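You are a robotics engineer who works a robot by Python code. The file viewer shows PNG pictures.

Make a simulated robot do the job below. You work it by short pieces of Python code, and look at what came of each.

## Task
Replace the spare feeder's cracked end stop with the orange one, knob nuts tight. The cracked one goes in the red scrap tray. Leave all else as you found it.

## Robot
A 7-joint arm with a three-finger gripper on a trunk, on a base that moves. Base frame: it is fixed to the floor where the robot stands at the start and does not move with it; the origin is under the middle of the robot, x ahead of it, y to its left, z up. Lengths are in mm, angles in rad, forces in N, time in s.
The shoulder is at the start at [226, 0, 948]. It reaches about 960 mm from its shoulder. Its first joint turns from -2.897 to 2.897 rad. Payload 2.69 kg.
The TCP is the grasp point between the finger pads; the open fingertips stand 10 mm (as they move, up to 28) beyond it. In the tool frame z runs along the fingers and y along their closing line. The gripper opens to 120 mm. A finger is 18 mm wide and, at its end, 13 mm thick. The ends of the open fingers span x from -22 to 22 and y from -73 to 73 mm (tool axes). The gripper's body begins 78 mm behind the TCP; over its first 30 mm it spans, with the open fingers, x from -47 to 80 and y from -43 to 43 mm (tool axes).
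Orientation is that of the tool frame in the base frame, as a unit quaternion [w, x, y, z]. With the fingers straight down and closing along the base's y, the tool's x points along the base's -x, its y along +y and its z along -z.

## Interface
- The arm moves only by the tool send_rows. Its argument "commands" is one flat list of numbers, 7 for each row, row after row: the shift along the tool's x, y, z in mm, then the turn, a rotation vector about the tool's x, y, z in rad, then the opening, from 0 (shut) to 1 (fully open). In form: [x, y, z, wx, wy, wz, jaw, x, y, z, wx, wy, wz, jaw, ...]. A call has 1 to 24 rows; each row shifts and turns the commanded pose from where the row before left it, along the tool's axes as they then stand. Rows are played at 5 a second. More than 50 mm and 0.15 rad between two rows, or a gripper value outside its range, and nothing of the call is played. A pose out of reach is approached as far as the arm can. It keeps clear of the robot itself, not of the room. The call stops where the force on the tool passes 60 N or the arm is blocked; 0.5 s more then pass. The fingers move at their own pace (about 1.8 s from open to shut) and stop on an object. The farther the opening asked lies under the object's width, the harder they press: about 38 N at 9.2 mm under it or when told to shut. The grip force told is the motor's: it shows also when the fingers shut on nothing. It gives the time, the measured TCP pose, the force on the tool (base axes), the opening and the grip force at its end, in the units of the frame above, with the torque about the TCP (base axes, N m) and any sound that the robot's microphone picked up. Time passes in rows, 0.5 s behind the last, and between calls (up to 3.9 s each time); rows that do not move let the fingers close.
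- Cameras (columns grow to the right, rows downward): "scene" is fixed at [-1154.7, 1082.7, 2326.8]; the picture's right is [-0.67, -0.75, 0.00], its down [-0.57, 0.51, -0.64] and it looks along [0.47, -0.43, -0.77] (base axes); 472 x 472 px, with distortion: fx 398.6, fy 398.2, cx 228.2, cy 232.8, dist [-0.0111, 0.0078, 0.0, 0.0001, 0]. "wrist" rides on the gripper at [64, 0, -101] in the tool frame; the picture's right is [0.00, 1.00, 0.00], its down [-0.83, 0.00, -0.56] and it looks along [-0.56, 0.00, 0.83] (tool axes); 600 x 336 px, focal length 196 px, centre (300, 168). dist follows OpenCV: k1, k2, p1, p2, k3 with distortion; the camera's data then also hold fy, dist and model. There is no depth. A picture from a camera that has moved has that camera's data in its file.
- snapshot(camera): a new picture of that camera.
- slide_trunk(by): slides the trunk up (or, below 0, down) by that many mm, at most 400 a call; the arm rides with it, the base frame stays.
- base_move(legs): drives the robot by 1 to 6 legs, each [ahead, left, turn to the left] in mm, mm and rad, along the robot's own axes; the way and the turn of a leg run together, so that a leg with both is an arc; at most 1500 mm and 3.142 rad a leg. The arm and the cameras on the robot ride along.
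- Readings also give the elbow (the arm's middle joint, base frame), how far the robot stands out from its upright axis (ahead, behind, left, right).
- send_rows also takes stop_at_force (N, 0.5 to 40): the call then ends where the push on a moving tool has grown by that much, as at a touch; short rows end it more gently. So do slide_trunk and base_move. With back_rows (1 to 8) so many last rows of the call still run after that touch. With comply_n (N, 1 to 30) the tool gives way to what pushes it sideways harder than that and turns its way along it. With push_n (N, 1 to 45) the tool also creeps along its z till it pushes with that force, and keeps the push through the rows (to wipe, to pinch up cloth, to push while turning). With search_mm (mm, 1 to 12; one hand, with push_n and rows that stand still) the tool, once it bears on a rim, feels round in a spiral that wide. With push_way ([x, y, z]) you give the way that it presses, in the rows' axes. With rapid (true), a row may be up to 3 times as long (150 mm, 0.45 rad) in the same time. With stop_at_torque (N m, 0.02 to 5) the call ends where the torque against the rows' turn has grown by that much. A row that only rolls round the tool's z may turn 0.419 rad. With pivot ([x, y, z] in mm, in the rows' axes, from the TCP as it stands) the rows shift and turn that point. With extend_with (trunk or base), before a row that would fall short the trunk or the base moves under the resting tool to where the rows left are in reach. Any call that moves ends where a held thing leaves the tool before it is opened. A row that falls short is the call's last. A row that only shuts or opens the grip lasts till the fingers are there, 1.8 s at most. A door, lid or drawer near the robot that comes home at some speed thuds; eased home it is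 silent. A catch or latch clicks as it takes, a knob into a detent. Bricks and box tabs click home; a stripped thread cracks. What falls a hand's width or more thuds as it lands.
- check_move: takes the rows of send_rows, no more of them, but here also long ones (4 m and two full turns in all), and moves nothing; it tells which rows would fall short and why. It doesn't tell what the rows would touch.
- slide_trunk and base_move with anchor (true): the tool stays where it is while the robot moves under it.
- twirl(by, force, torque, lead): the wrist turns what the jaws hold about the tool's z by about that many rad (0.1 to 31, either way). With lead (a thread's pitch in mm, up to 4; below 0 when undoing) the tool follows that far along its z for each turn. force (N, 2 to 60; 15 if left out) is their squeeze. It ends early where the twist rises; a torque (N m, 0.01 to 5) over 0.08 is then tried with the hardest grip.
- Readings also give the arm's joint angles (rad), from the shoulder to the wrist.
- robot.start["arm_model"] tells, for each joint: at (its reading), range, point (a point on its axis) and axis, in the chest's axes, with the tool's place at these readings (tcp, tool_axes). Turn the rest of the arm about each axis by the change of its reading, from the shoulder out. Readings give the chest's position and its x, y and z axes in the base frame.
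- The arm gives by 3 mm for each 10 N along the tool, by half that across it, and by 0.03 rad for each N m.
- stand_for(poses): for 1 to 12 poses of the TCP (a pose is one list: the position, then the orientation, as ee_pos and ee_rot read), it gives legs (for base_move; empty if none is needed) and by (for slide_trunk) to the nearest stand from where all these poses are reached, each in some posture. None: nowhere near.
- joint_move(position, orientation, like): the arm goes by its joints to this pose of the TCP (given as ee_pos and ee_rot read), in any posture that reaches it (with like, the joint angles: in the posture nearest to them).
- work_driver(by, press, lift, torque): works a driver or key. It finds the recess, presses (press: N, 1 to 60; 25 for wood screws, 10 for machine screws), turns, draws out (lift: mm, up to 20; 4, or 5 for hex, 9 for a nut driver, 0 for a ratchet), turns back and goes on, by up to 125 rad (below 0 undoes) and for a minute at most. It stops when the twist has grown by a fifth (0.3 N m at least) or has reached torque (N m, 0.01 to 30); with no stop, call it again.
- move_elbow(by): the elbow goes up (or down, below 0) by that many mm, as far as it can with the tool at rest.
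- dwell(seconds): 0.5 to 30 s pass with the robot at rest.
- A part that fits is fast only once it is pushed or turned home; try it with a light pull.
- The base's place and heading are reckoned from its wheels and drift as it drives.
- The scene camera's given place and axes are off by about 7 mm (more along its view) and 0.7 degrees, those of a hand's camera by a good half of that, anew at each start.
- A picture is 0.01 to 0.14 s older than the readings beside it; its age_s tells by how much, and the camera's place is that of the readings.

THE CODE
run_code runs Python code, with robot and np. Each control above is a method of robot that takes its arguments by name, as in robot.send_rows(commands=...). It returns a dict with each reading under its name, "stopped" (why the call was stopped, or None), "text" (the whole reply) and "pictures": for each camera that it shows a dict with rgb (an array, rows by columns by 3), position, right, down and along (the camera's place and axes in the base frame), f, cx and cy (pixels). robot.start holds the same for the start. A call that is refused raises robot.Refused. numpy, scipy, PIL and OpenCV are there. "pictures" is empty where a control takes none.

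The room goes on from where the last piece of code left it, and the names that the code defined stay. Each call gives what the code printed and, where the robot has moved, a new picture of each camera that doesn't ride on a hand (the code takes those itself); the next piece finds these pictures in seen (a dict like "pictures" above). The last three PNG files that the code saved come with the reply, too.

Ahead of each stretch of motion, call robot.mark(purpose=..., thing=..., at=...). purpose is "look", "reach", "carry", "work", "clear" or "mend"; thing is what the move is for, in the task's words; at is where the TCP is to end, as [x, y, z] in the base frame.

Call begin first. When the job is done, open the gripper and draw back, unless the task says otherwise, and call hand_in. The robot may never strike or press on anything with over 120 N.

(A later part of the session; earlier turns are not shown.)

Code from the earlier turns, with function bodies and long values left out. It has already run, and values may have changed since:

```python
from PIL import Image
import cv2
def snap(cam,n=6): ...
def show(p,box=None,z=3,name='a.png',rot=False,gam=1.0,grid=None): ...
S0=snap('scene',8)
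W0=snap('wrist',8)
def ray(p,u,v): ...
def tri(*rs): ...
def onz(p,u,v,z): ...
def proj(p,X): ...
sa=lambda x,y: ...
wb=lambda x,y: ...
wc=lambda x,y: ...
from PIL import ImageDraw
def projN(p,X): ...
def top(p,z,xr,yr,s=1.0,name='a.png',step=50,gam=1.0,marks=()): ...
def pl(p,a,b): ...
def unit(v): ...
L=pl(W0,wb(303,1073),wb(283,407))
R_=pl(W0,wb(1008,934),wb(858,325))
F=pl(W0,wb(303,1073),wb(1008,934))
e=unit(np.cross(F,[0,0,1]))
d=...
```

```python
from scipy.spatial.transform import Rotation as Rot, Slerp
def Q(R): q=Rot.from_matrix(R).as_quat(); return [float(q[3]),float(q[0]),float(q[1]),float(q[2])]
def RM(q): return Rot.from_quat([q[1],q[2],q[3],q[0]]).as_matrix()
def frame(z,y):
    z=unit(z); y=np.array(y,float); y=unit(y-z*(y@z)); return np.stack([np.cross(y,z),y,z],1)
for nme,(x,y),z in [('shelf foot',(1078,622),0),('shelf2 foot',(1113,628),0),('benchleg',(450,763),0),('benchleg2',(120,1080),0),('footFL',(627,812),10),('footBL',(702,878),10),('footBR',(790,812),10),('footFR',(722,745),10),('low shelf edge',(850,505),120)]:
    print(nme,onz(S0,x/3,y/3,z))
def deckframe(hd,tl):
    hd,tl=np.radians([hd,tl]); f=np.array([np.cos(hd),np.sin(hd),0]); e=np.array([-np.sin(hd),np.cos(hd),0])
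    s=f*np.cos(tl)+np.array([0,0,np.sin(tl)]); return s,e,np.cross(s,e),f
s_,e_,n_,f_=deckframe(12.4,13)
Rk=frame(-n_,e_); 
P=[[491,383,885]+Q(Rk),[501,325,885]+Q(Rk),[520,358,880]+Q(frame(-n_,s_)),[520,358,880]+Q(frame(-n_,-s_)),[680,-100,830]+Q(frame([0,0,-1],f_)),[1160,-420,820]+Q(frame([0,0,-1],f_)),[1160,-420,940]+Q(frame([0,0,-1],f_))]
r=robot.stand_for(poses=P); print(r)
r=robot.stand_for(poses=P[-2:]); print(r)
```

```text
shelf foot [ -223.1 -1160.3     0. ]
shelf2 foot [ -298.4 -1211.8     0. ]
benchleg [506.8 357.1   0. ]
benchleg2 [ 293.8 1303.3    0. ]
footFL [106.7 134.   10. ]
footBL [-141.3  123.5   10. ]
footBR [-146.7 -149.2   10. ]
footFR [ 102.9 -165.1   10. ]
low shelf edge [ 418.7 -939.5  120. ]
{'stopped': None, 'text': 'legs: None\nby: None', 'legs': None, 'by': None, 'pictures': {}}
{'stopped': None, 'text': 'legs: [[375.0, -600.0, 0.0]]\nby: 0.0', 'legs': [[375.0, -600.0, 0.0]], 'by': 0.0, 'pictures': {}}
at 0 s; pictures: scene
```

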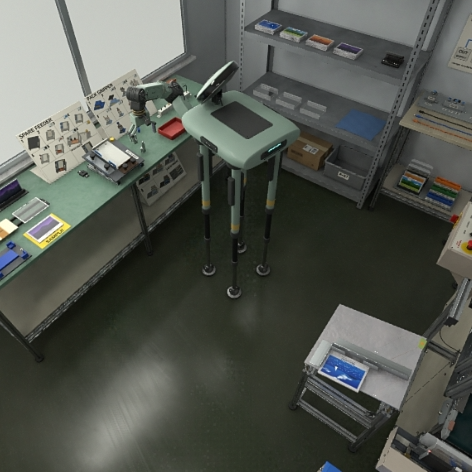

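```python
AM=robot.start['arm_model']
from scipy.optimize import least_squares
q0=np.array(AM['at']); PT=np.array(AM['point'],float); AX=np.array([unit(a) for a in AM['axis']]); RG=np.array(AM['range'])
def fk(q):
    R=np.eye(3);t=np.zeros(3);pts=[]
    for i in range(7):
        pts.append(R@PT[i]+t)
        Ri=Rot.from_rotvec(AX[i]*(q[i]-q0[i])).as_matrix()
        t=t+R@(PT[i]-Ri@PT[i]); R=R@Ri
    return R@np.array(AM['tcp'])+t, R@np.array(AM['tool_axes']).T, np.array(pts)
def ik(p,R,qi,chest=(126.6,0.5,947.9),hd=0,w=0.5):
    Rz=Rot.from_euler('z',hd).as_matrix(); pc=Rz.T@(np.array(p)-chest); Rc=Rz.T@R
    def f(q):
        a,B,_=fk(q); return np.r_[a-pc,200*Rot.from_matrix(B@Rc.T).as_rotvec(),w*(q-qi)]
    r=least_squares(f,np.clip(qi,RG[:,0]+1e-3,RG[:,1]-1e-3),bounds=(RG[:,0],RG[:,1]))
    return r.x,np.linalg.norm(r.fun[:6]),(Rz@fk(r.x)[2].T).T+chest
ST=robot.start
def cur(r=None):
    r=r or ST; return np.array(r['ee_pos'],float),RM(r['ee_rot'])
def relrow(p0,R0,p1,R1,j): return list(R0.T@(np.array(p1)-p0))+list(Rot.from_matrix(R0.T@R1).as_rotvec())+[j]
def chk(wps):
    p,R=cur(); rows=[]
    for p1,R1 in wps: rows+=relrow(p,R,p1,R1,1.0); p,R=np.array(p1,float),R1
    return robot.check_move(commands=[float(x) for x in rows])['text']
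Rd=frame([0,0,-1],[0,1,0])
for x in (820,860,900,930):
    print(x,chk([([x,0,940],Rd),([x,0,820],Rd)]))
print(chk([([491,383,960],Rk),([491,383,885],Rk),([501,325,885],Rk)]))
for tgt in ([1160,-420,820],[1130,-400,820]):
    print(robot.stand_for(poses=[tgt+Q(frame([0,0,-1],f_))])['text'])
    print(robot.stand_for(poses=[tgt+Q(frame([0,0,-1],-f_))])['text'])
```

```text
820 every row is in reach
860 every row is in reach
900 every row is in reach
930 would fall short: row 1, 2 (row 1: joint 7 at its end (1 is at the shoulder); short by 23.0 mm and 0.0 rad; another posture of the arm reaches the last pose; with extend_with the robot looks for a place from which the rows are in reach)
every row is in reach
legs: [[375.0, -600.0, 0.0]]
by: 0.0
legs: [[375.0, -600.0, 0.0]]
by: 0.0
legs: [[375.0, -600.0, 0.0]]
by: 0.0
legs: [[375.0, -600.0, 0.0]]
by: 0.0
at 0 s; pictures: scene
```

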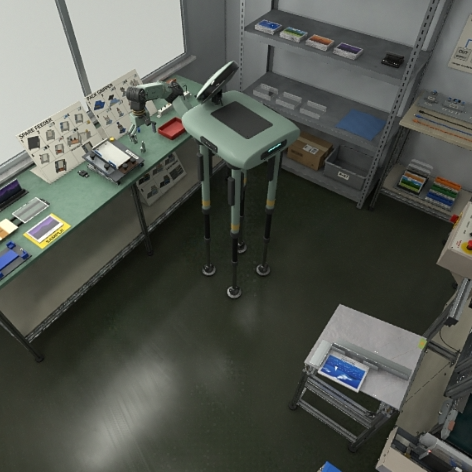

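```python
JAW=[1.0]
def brief(r):
    print({k:r.get(k) for k in ('stopped','time_s','ee_pos','ee_rot','force','ft_torque','width','finger_force','joint angles','elbow','chest position')})
    ex=[l for l in r['text'].split('\n') if not any(l.startswith(k) for k in ('time_s','ee_','force:','ft_torque','width','finger_force','joint angles','elbow','trunk travel','robot x','stands out','chest'))]
    if ex: print(ex)
def upd(r):
    global ST
    ST=r; brief(r); return r
def plan(wps,v=35,w=0.11,start=None,minrows=2,ease=True):
    # wps: list of (p,R,jaw_mm or None); corners are rounded
    p,R=start or cur(); Ps=[p];Rs=[R];Js=[JAW[0]]
    for a,B,j in wps: Ps.append(np.array(a,float));Rs.append(Rs[-1] if B is None else B);Js.append(Js[-1] if j is None else j/120)
    L=[0]
    for i in range(1,len(Ps)):
        L.append(L[-1]+max(np.linalg.norm(Ps[i]-Ps[i-1])/v,Rot.from_matrix(Rs[i-1].T@Rs[i]).magnitude()/w,1e-3))
    L=np.array(L); T=L[-1]
    n=max(minrows,int(np.ceil(T+(1.5 if ease else -1e-6))))
    sp=np.ones(n)
    if ease and n>=3: sp[0]=.5; sp[-1]=.35; sp[-2]=.75 if n>3 else 1
    ts=np.cumsum(sp)/sp.sum()*T; ts[-1]=T
    sl=Slerp(L,Rot.from_matrix(np.array(Rs))); Ps=np.array(Ps)
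    rows=[];pp,Rp=p,R
    for t in ts:
        a=np.array([np.interp(t,L,Ps[:,k]) for k in range(3)]);B=sl(t).as_matrix()
        rows.append([float(x) for x in relrow(pp,Rp,a,B,float(np.clip(np.interp(t,L,Js),0,1)))]);pp,Rp=a,B
    return rows
def play(rows,**kw):
    for i in range(0,len(rows),24):
        r=robot.send_rows(commands=[x for row in rows[i:i+24] for x in row],**kw); JAW[0]=rows[i:i+24][-1][6]
        if r['stopped']: break
    return upd(r)
def go(wps,v=35,w=0.11,minrows=2,ease=True,start=None,**kw):
    return play(plan(wps,v,w,start,minrows,ease),**kw)
def mark(p,t,at): robot.mark(purpose=p,thing=t,at=[float(x) for x in at])
def wsnap(n=6):
    p=snap('wrist',n); p['tcp'],p['R']=cur(); p['width']=ST['width']; return p
kB=np.array([501,325,872.]); kA=np.array([491,383,872.])
tgt=kB+90*n_
mark('reach','right knob nut',tgt)
go([(tgt,Rk,100)])
W1=wsnap()
show(W1,None,2.5,'a.png',rot=True)
show(W1,(230,70,410,230),8,'b.png',gam=0.7,grid=10)
```

```text
{'stopped': None, 'time_s': 2.2, 'ee_pos': [482.1, 320.6, 959.3], 'ee_rot': [0.113, -0.109, 0.988, 0.012], 'force': [0.8, -0.5, 0.6], 'ft_torque': [-0.01, 0.0, 0.0], 'width': 99.7, 'finger_force': 0.1, 'joint angles': [0.131, 1.915, -1.094, 2.023, -1.269, 1.866, -1.377], 'elbow': [563.0, -10.9, 1083.2], 'chest position': [126.6, 0.5, 948.3]}
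["joints allow a turn about the tool's z of: [4.363, -1.571]"]
at 2 s; pictures: scene, a.png, b.png
```

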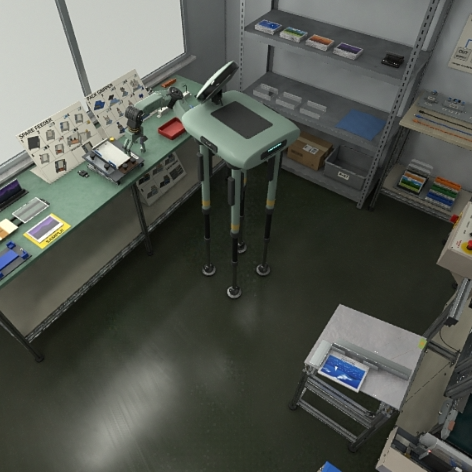

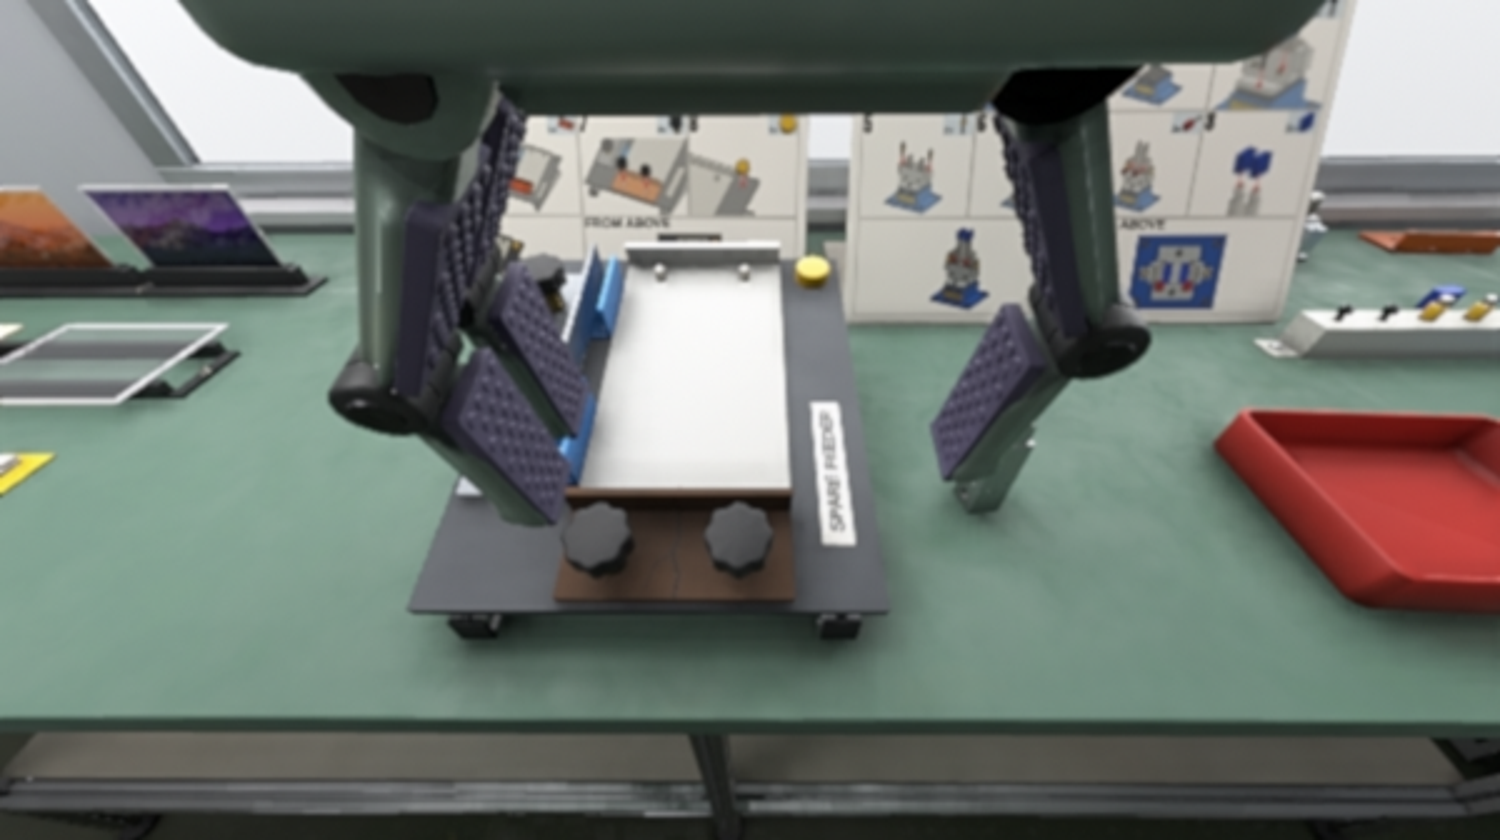

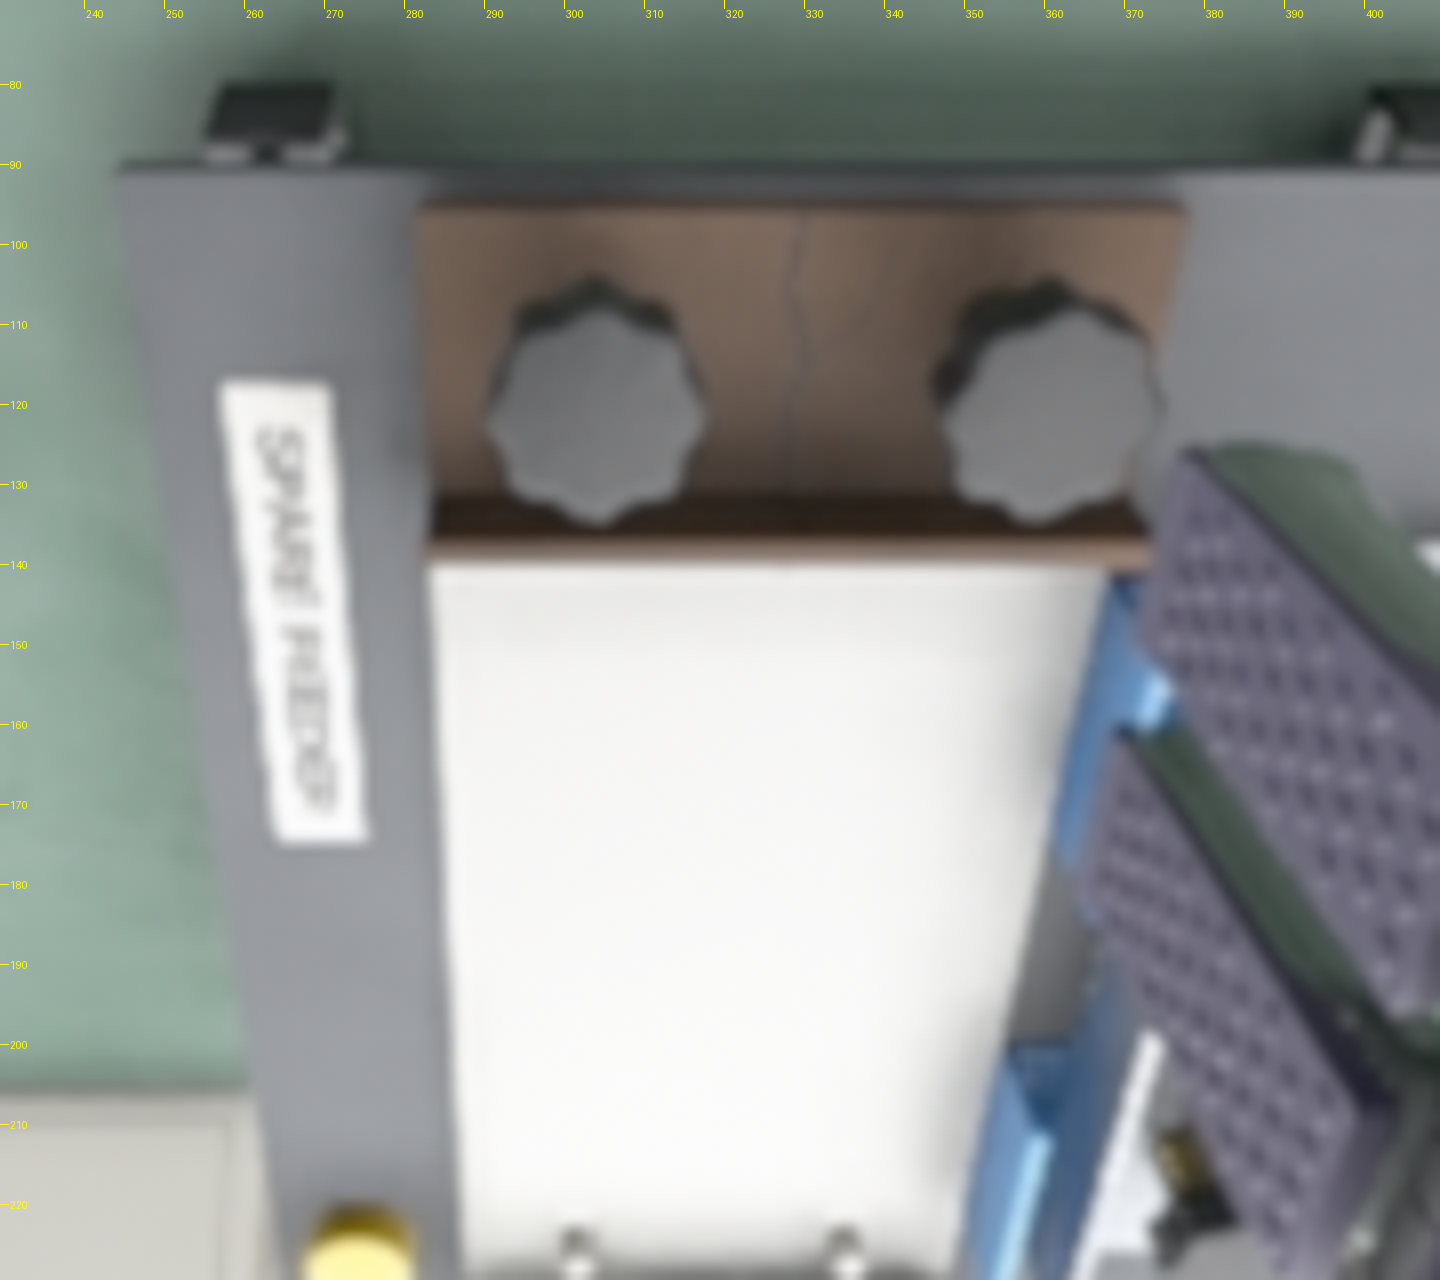

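```python
S1=snap('scene',8)
a1=lambda x,y:(230+x/8,70+y/8); a0=lambda x,y:(275+x/9,110+y/9)
def dk(X): X=np.array(X)-kB; return np.array([X@s_,X@e_,X@n_])
for nme,u1,u0 in [('kB',(598,416),(401,406)),('kA',(1053,414),(710,347)),('flR',(417,208),(265,297)),('flL',(1190,208),(790,190)),('wallR',(428,551),(305,520)),('deckFR',(120,172),(62,317)),
   ('l1',(220,380),(140,440)),('l2',(328,383),(217,428)),('l3',(277,843),(226,788)),('l4',(370,843),(298,773)),('sc1',(578,1268),(537,1138)),('sc2',(848,1268),(780,1103))]:
    X,er=tri(ray(W1,*a1(*u1)),ray(W0,*a0(*u0))); print(nme,X,er,dk(X))
ar=lambda x,y:(600-x/2.5,336-y/2.5)
X,er=tri(ray(W1,*ar(410,608)),ray(W0,*a0(1122,102))); print('deckFL',X,er,dk(X))
print(W1['position'],W1['R'].T@(W1['position']-W1['tcp']))
show(S1,(145,65,205,125),18,'a.png',gam=0.8,grid=10)
show(W1,(0,190,110,280),12,'b.png',rot=True)
```

```text
kB [490.4 325.6 901.1] [0.2, 0.2] [-3.4  2.9 30.6]
kA [493.5 385.7 874.8] [0.6, 0.6] [ 6.2 60.9  1.5]
flR [491.2 303.3 860.4] [1.3, 1.3] [-16.5 -19.1  -8.1]
flL [480.6 409.7 833.3] [1.4, 1.4] [-10.4  87.1 -37.3]
wallR [526.8 311.4 882.6] [0.9, 0.9] [ 24.1 -18.8   5.3]
deckFR [528.9 256.6 795.8] [1.0, 1.0] [ -4.9 -72.7 -77.1]
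l1 [547.9 276.6 820.2] [1.6, 1.6] [ 22.9 -57.3 -58.4]
l2 [533.6 294.4 837.7] [1.3, 1.3] [ 16.9 -36.9 -39.1]
l3 [625.5 296.8 851.4] [1.3, 1.3] [107.9 -54.3 -46. ]
l4 [615.5 313.4 856.9] [1.1, 1.1] [103.1 -35.9 -39.3]
sc1 [708.2 374.1 887.9] [0.7, 0.7] [211.1   3.4 -32.4]
sc2 [695.4 431.7 887.5] [0.1, 0.1] [210.8  62.5 -32.8]
deckFL [466.  477.5 822.9] [1.8, 1.8] [-12.4 156.4 -47.5]
[ 398.8  301.5 1043.4] [  64.3   -0.6 -101.2]
at 2 s; pictures: a.png, b.png
```

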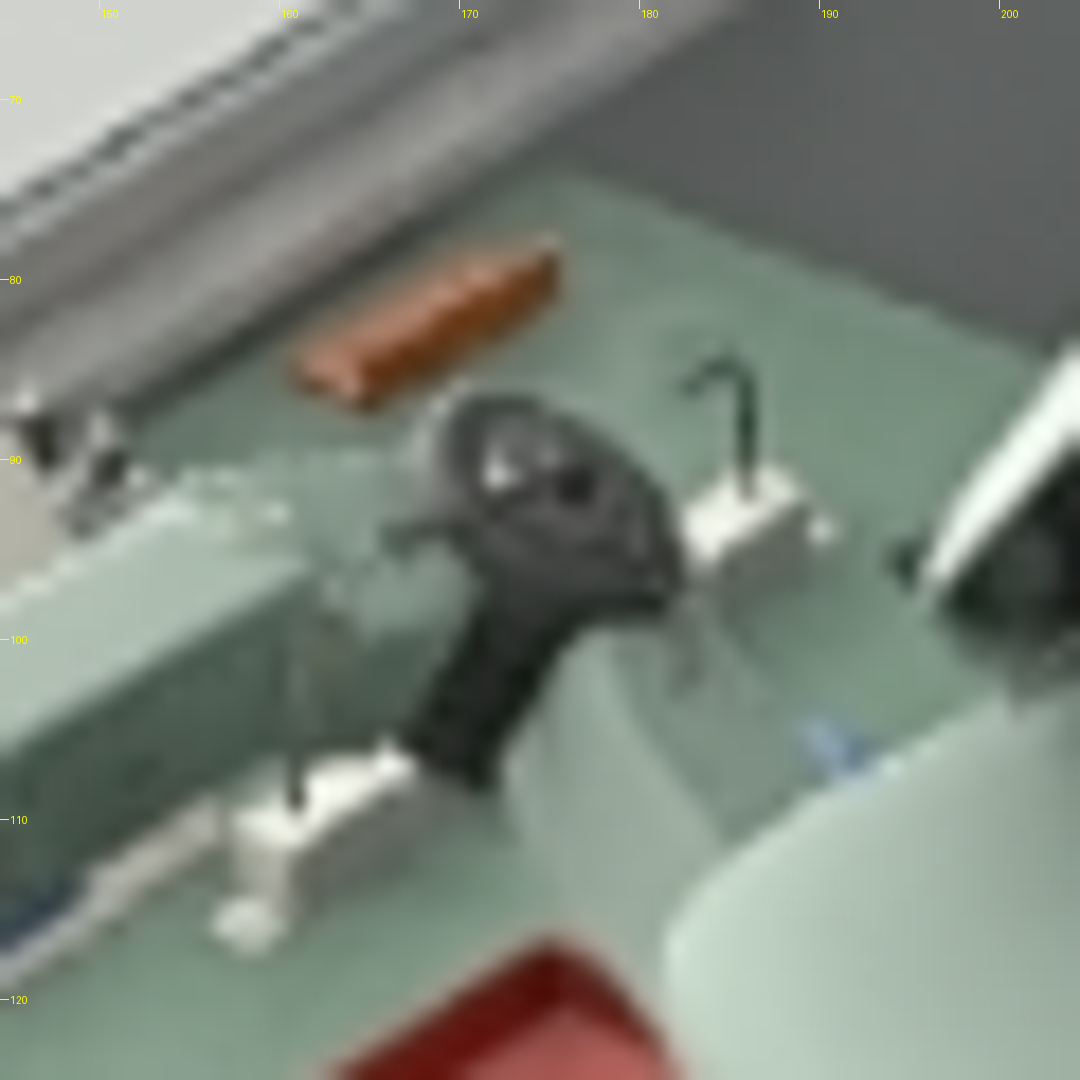

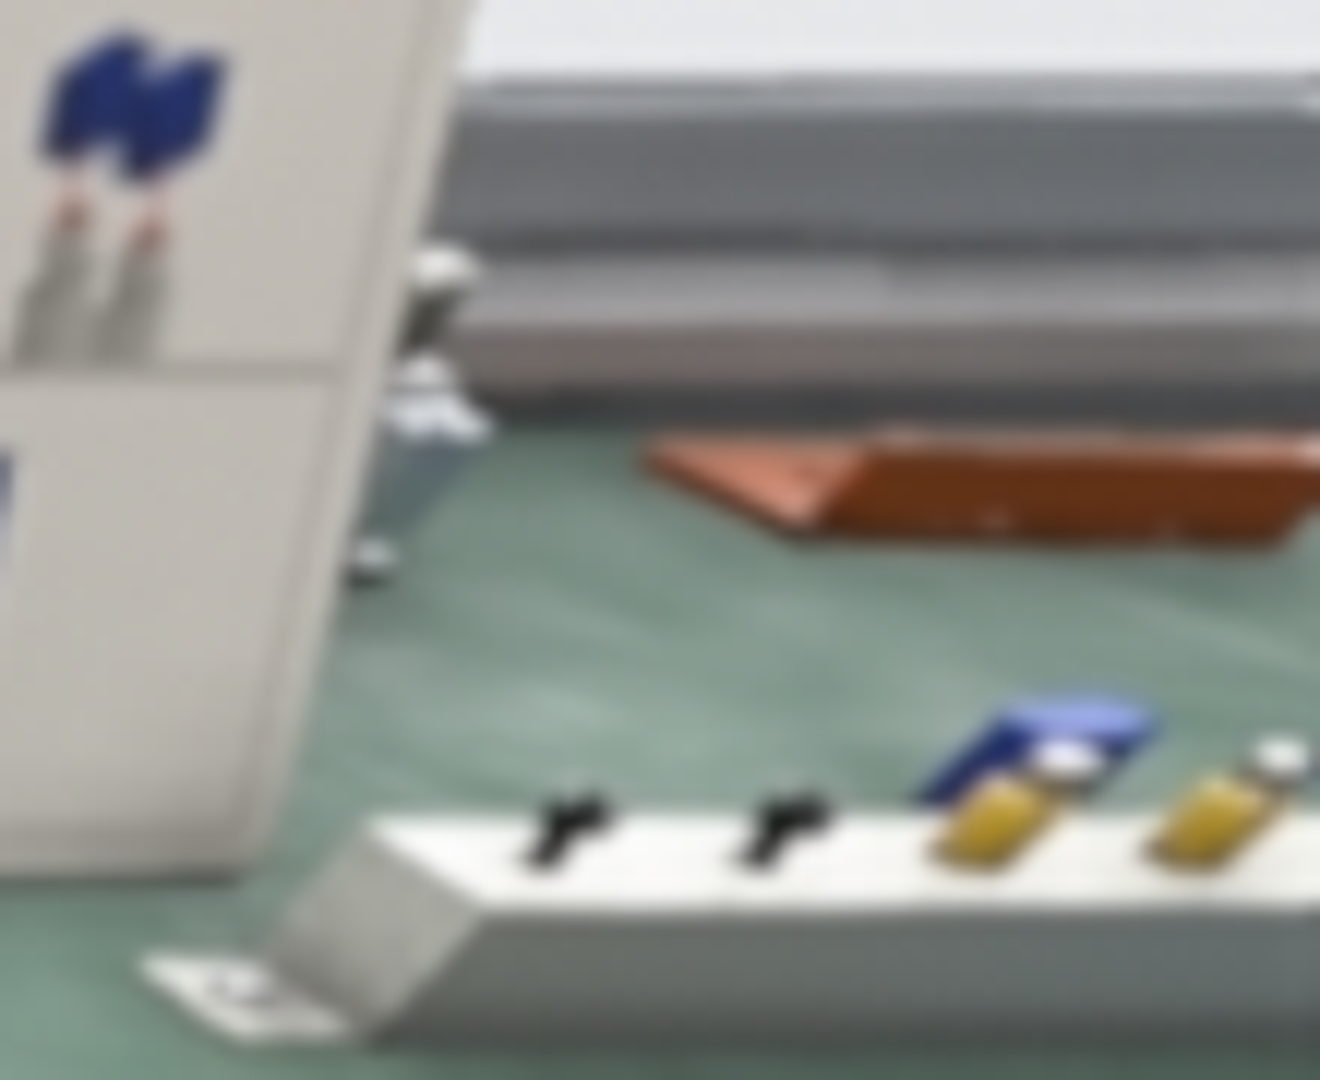

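```python
show(W1,(170,120,250,225),12,'a.png',gam=0.7,grid=10)
show(W1,(350,115,440,240),10,'b.png',gam=0.7,grid=10)
show(W0,(130,135,230,240),12,'c.png',gam=0.7,grid=10)
```

```text
at 2 s; pictures: a.png, b.png, c.png
```

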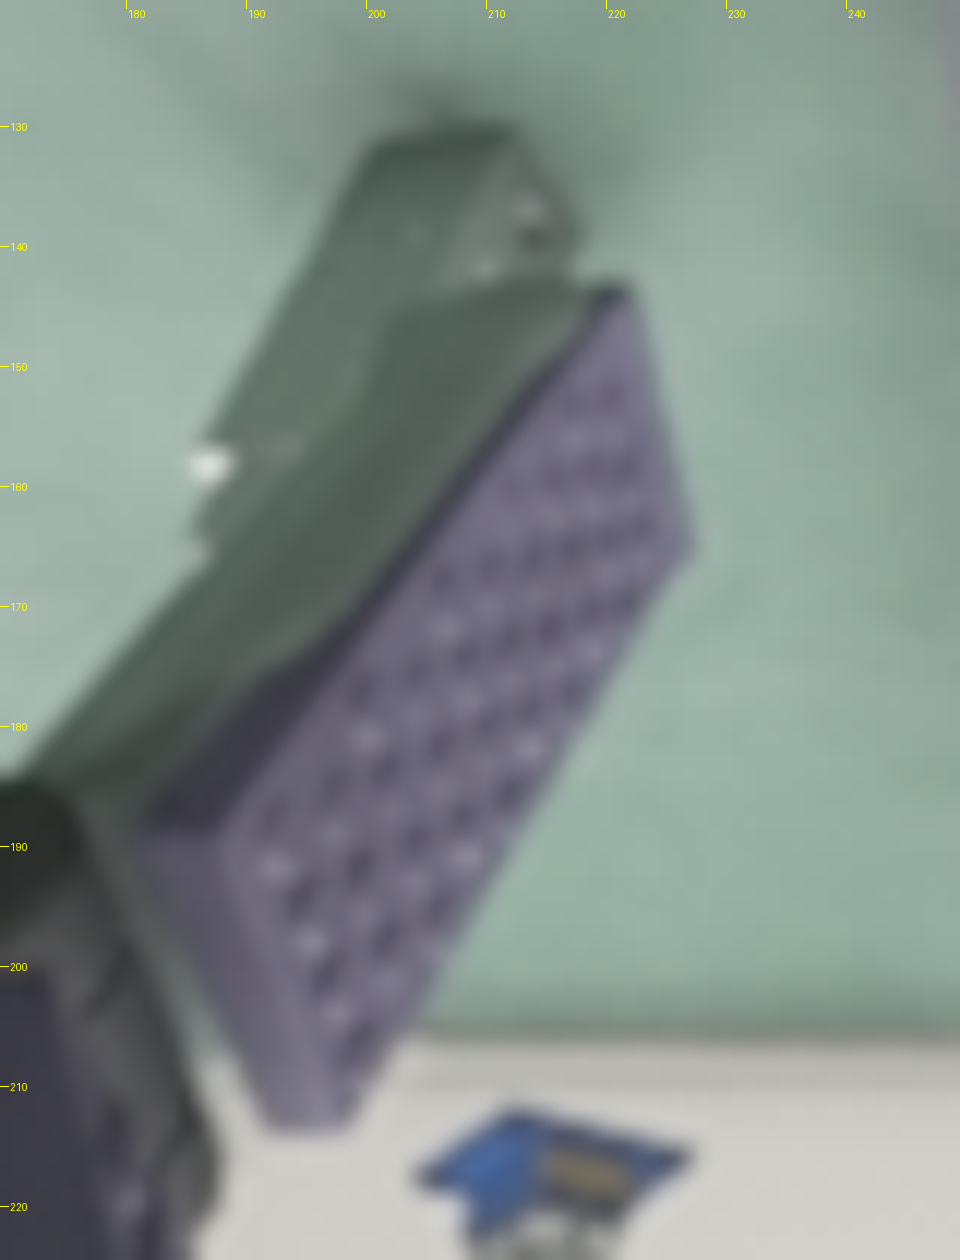

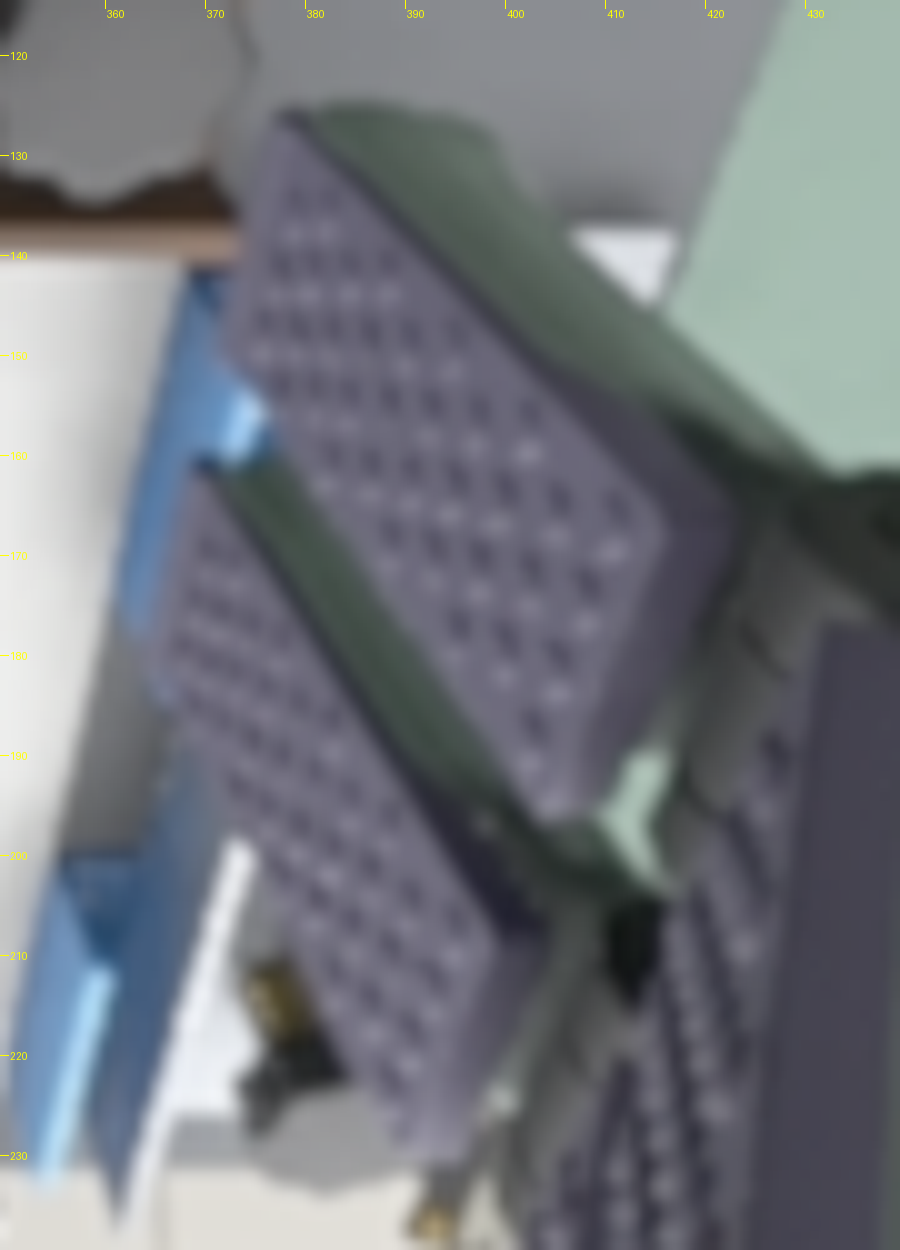

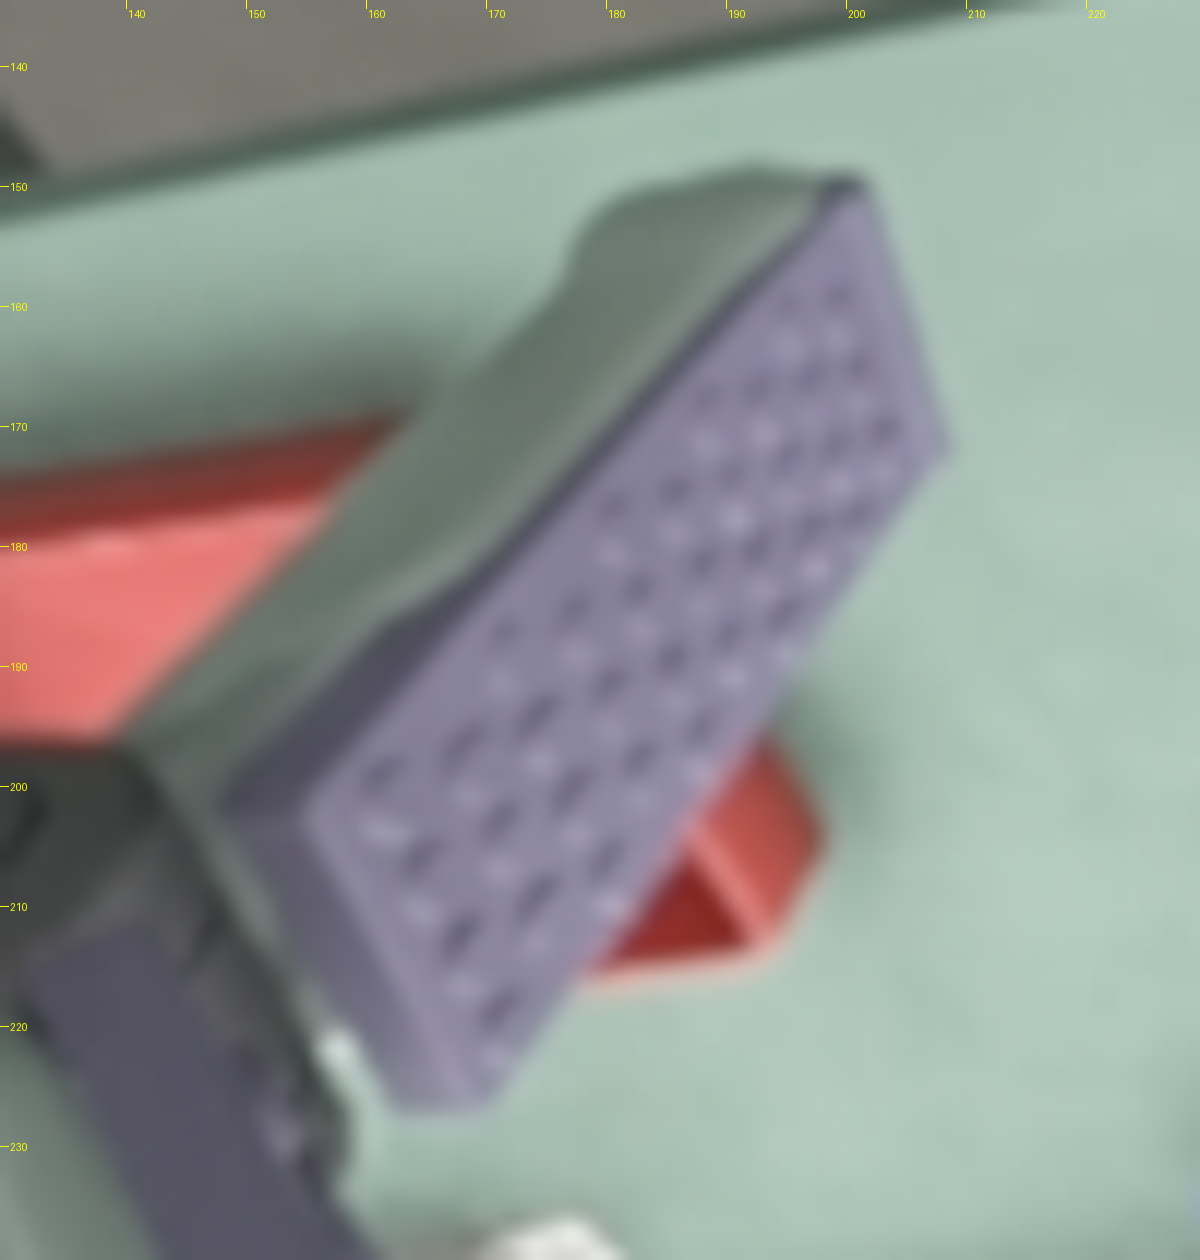

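```python
W0['tcp'],W0['R']=np.array(robot.start['ee_pos']),RM(robot.start['ee_rot']); W0['width']=120
def camR(p): return np.stack([p['right'],p['down'],p['along']],1)
Mt=np.array([[0,1,0],[-0.83,0,-0.56],[-0.56,0,0.83]],float).T
print((W1['R'].T@camR(W1)).round(4).tolist(),(W0['R'].T@camR(W0)).round(4).tolist(), W0['R'].T@(W0['position']-W0['tcp']))
ang=np.arctan2(0.557,0.8306); Mt=np.array([[0,1,0],[-np.cos(ang),0,-np.sin(ang)],[-np.sin(ang),0,np.cos(ang)]]).T
Ct=np.array([64.,0,-101])
fa=lambda x,y:(170+x/12,120+y/12); fb=lambda x,y:(350+x/10,115+y/10)
FO=[(-1,0,1,1,fa(632,280)),(-1,0,-1,1,fa(699,552)),(-1,0,1,0,fa(215,835)),(-1,0,-1,0,fa(350,1133)),
    (1,1,1,1,fb(277,110)),(1,1,-1,1,fb(217,350)),(1,1,1,0,fb(668,520)),(1,1,-1,0,fb(545,825)),
    (1,-1,1,1,fb(193,460)),(1,-1,-1,1,fb(145,668)),(1,-1,1,0,fb(497,935)),(1,-1,-1,0,fb(408,1160))]
def pt_tool(X,c):
    d=(Mt@Rot.from_rotvec(c[3:6]).as_matrix()).T@(np.array(X)-Ct-c[:3]); return np.array([300+196.2*d[0]/d[2],168+196.2*d[1]/d[2]])
def fres(x):
    c=x[:6]; zt,Lp,hw,cx,dw=x[6:11]; r=[]
    for sy,fx,sx,tip,uv in FO:
        r+=list(pt_tool([fx*cx+sx*hw,sy*(50+dw),zt-(0 if tip else Lp)],c)-uv)
    return np.r_[np.array(r)/0.4,c[:3]/3,c[3:6]/0.005,(hw-9)/.5,(cx-13)/.5,dw/.5]
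r=least_squares(fres,np.r_[np.zeros(6),15,37,9,13,0]); print(r.x.round(4).tolist()); print(r.fun*.4)
cov=np.linalg.inv(r.jac.T@r.jac); print(np.sqrt(np.diag(cov)).round(4).tolist())
```

```text
[[0.0029, -0.8316, -0.5554], [1.0, 0.0034, 0.0], [0.0019, -0.5555, 0.8315]] [[0.004, -0.8305, -0.557], [1.0, 0.0032, 0.0023], [-0.0001, -0.557, 0.8306]] [ 63.9   0.2 -99.9]
[1.7976, -0.5244, -0.0004, 0.0155, 0.0122, -0.0033, 16.6584, 47.3802, 8.5855, 12.5624, 0.115]
[-0.3  0.1 -0.8 -0.5  0.9 -0.5 -0.2  1.3  0.4  0.1  0.7  0.3 -0.7 -0.4
 -0.4 -0.4  0.7 -0.6  0.8 -1.6 -0.3  0.7 -0.4  1.   0.2 -0.1 -0.   1.2
  1.  -0.3 -0.3 -0.4  0.1]
[0.67, 0.4009, 3.0, 0.003, 0.003, 0.0013, 3.22, 0.5153, 0.1104, 0.1484, 0.4692]
at 2 s; pictures: none, as the robot has not moved
```

```python
names=['ox','oy','oz','hd','tl','sp','hk','tf','sF','eR','eL','sW','hW','tW','dS','dR','dL','lS0','lS1','lE0','lE1','scS','scE0','scE1','scH']
x0=dict(ox=509,oy=330,oz=838,hd=12.4,tl=13,sp=60,hk=35,tf=4,sF=-22,eR=-22,eL=85,sW=22,hW=25,tW=4,dS=-25,dR=-60,dL=160,lS0=10,lS1=90,lE0=-50,lE1=-33,scS=210,scE0=0,scE1=60,scH=8)
MP={'kB':lambda m:(0,0,m['hk']),'kA':lambda m:(0,m['sp'],m['hk']),
 'flR':lambda m:(m['sF'],m['eR'],m['tf']),'flL':lambda m:(m['sF'],m['eL'],m['tf']),
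 'wRf':lambda m:(m['sW'],m['eR'],m['hW']),'wRb':lambda m:(m['sW']+m['tW'],m['eR'],m['hW']),'wRm':lambda m:(m['sW']+m['tW']/2,m['eR'],m['hW']),'wLm':lambda m:(m['sW']+m['tW']/2,m['eL'],m['hW']),
 'wR0':lambda m:(m['sW'],m['eR'],m['tf']),
 'dFR':lambda m:(m['dS'],m['dR'],0),'dFL':lambda m:(m['dS'],m['dL'],0),
 'l1':lambda m:(m['lS0'],m['lE0'],0),'l2':lambda m:(m['lS0'],m['lE1'],0),'l3':lambda m:(m['lS1'],m['lE0'],0),'l4':lambda m:(m['lS1'],m['lE1'],0),
 'sc1':lambda m:(m['scS'],m['scE0'],m['scH']),'sc2':lambda m:(m['scS'],m['scE1'],m['scH'])}
FR={'W0':W0,'W1':W1}
OB=[('W1',k,a1(*v),sg) for k,v,sg in [('kB',(598,416),.3),('kA',(1053,414),.3),('flR',(417,208),.5),('flL',(1190,208),.5),('wRf',(428,540),.5),('wRb',(428,563),.5),('wR0',(432,495),.5),('dFR',(120,172),.5),
   ('l1',(220,380),.4),('l2',(328,383),.4),('l3',(277,843),.4),('l4',(370,843),.4),('sc1',(578,1268),.4),('sc2',(848,1268),.4)]]+[('W1','dFL',ar(410,608),.7)]
OB+=[('W0',k,a0(*v),sg) for k,v,sg in [('kB',(401,406),.3),('kA',(710,347),.3),('flR',(265,297),.5),('flL',(790,190),.5),('wRm',(305,520),.5),('wLm',(840,428),.6),('dFR',(62,317),.5),('dFL',(1122,102),.5),
   ('l1',(140,440),.4),('l2',(217,428),.4),('l3',(226,788),.4),('l4',(298,773),.4),('sc1',(537,1138),.4),('sc2',(780,1103),.4)]]
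def world(m,l):
    s,e,n,f=deckframe(m['hd'],m['tl']); return np.array([m['ox'],m['oy'],m['oz']])+l[0]*s+l[1]*e+l[2]*n
EXTRA=[]
def BA(verbose=True):
    keys=list(x0); fr=list(FR)
    def res(x):
        m=dict(zip(keys,x)); c=x[len(keys):len(keys)+6]; dp=x[len(keys)+6:].reshape(-1,6); r=[]
        for f,k,uv,sg in OB:
            p=FR[f]; d=dp[fr.index(f)]
            Rt=p['R']@Rot.from_rotvec(d[3:]).as_matrix()
            r+=list((pt_tool(Rt.T@(world(m,MP[k](m))-p['tcp']-d[:3]),c)-uv)/sg)
        for fn in EXTRA: r+=list(fn(m,c))
        r+=[(m['eR']+m['eL']-m['sp'])/1.5,(m['tf']-4)/1.5]+[(m[k]-x0[k])/200 for k in keys]
        return np.r_[r,c[:3]/2.5,c[3:]/0.005,(dp[:,:3]/0.5).ravel(),(dp[:,3:]/0.0015).ravel()]
    r=least_squares(res,np.r_[[x0[k] for k in keys],np.zeros(6+6*len(fr))],x_scale='jac')
    sd=np.sqrt(np.diag(np.linalg.inv(r.jac.T@r.jac))); m=dict(zip(keys,r.x)); c=r.x[len(keys):len(keys)+6]
    if verbose:
        print(' '.join('%s=%.1f(%.1f)'%(k,m[k],s) for k,s in zip(keys,sd))); print('cam',c.round(4).tolist(),sd[len(keys):len(keys)+6].round(4).tolist(),'cost',2*r.cost,len(OB)*2)
        print('big',[(o[0],o[1],r.fun[2*i:2*i+2]) for i,o in enumerate(OB) if np.abs(r.fun[2*i:2*i+2]).max()>2])
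    return m,c
M,C=BA()
print(world(M,MP['kB'](M)),world(M,MP['kA'](M)))
```

```text
ox=521.0(2.9) oy=337.2(2.6) oz=821.7(4.1) hd=12.8(0.3) tl=12.4(1.5) sp=62.3(1.1) hk=39.9(3.9) tf=4.3(1.5) sF=-18.5(1.6) eR=-25.9(0.6) eL=89.0(1.2) sW=27.4(2.0) hW=21.6(2.4) tW=3.8(1.0) dS=-22.1(1.6) dR=-70.8(1.1) dL=158.6(2.0) lS0=9.9(1.9) lS1=102.4(3.5) lE0=-59.9(0.9) lE1=-42.1(0.7) scS=211.2(4.0) scE0=-0.6(0.9) scE1=60.9(1.3) scH=14.8(6.4)
cam [3.4921, 1.3671, -1.776, -0.0008, 0.0091, -0.0011] [2.2545, 2.3362, 2.3096, 0.0041, 0.0039, 0.0047] cost 21.927012034976883 58
big []
[512.7 335.3 860.7] [498.9 396.1 860.7]
at 2 s; pictures: none, as the robot has not moved
```

```python
s_,e_,n_,f_=deckframe(12.6,12.3); Rk=frame(-n_,e_)
kB=np.array([510,333,863.]); tgt=kB+42*n_
mark('reach','right knob nut',tgt)
go([(tgt,Rk,56)],v=25)
W2=wsnap()
show(W2,None,2.5,'a.png',rot=True)
show(W2,(220,70,430,230),7,'b.png',gam=0.7,grid=10)
```

```text
{'stopped': None, 'time_s': 3.4, 'ee_pos': [501.5, 330.8, 903.3], 'ee_rot': [0.105, -0.107, 0.989, 0.012], 'force': [-0.1, 0.5, -0.4], 'ft_torque': [0.0, 0.02, 0.01], 'width': 56.1, 'finger_force': 0.1, 'joint angles': [0.134, 1.838, -1.211, 2.053, -1.374, 1.791, -1.396], 'elbow': [572.6, -10.5, 1056.4], 'chest position': [126.7, 0.5, 948.3]}
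["joints allow a turn about the tool's z of: [4.363, -1.571]"]
at 3 s; pictures: scene, a.png, b.png
```

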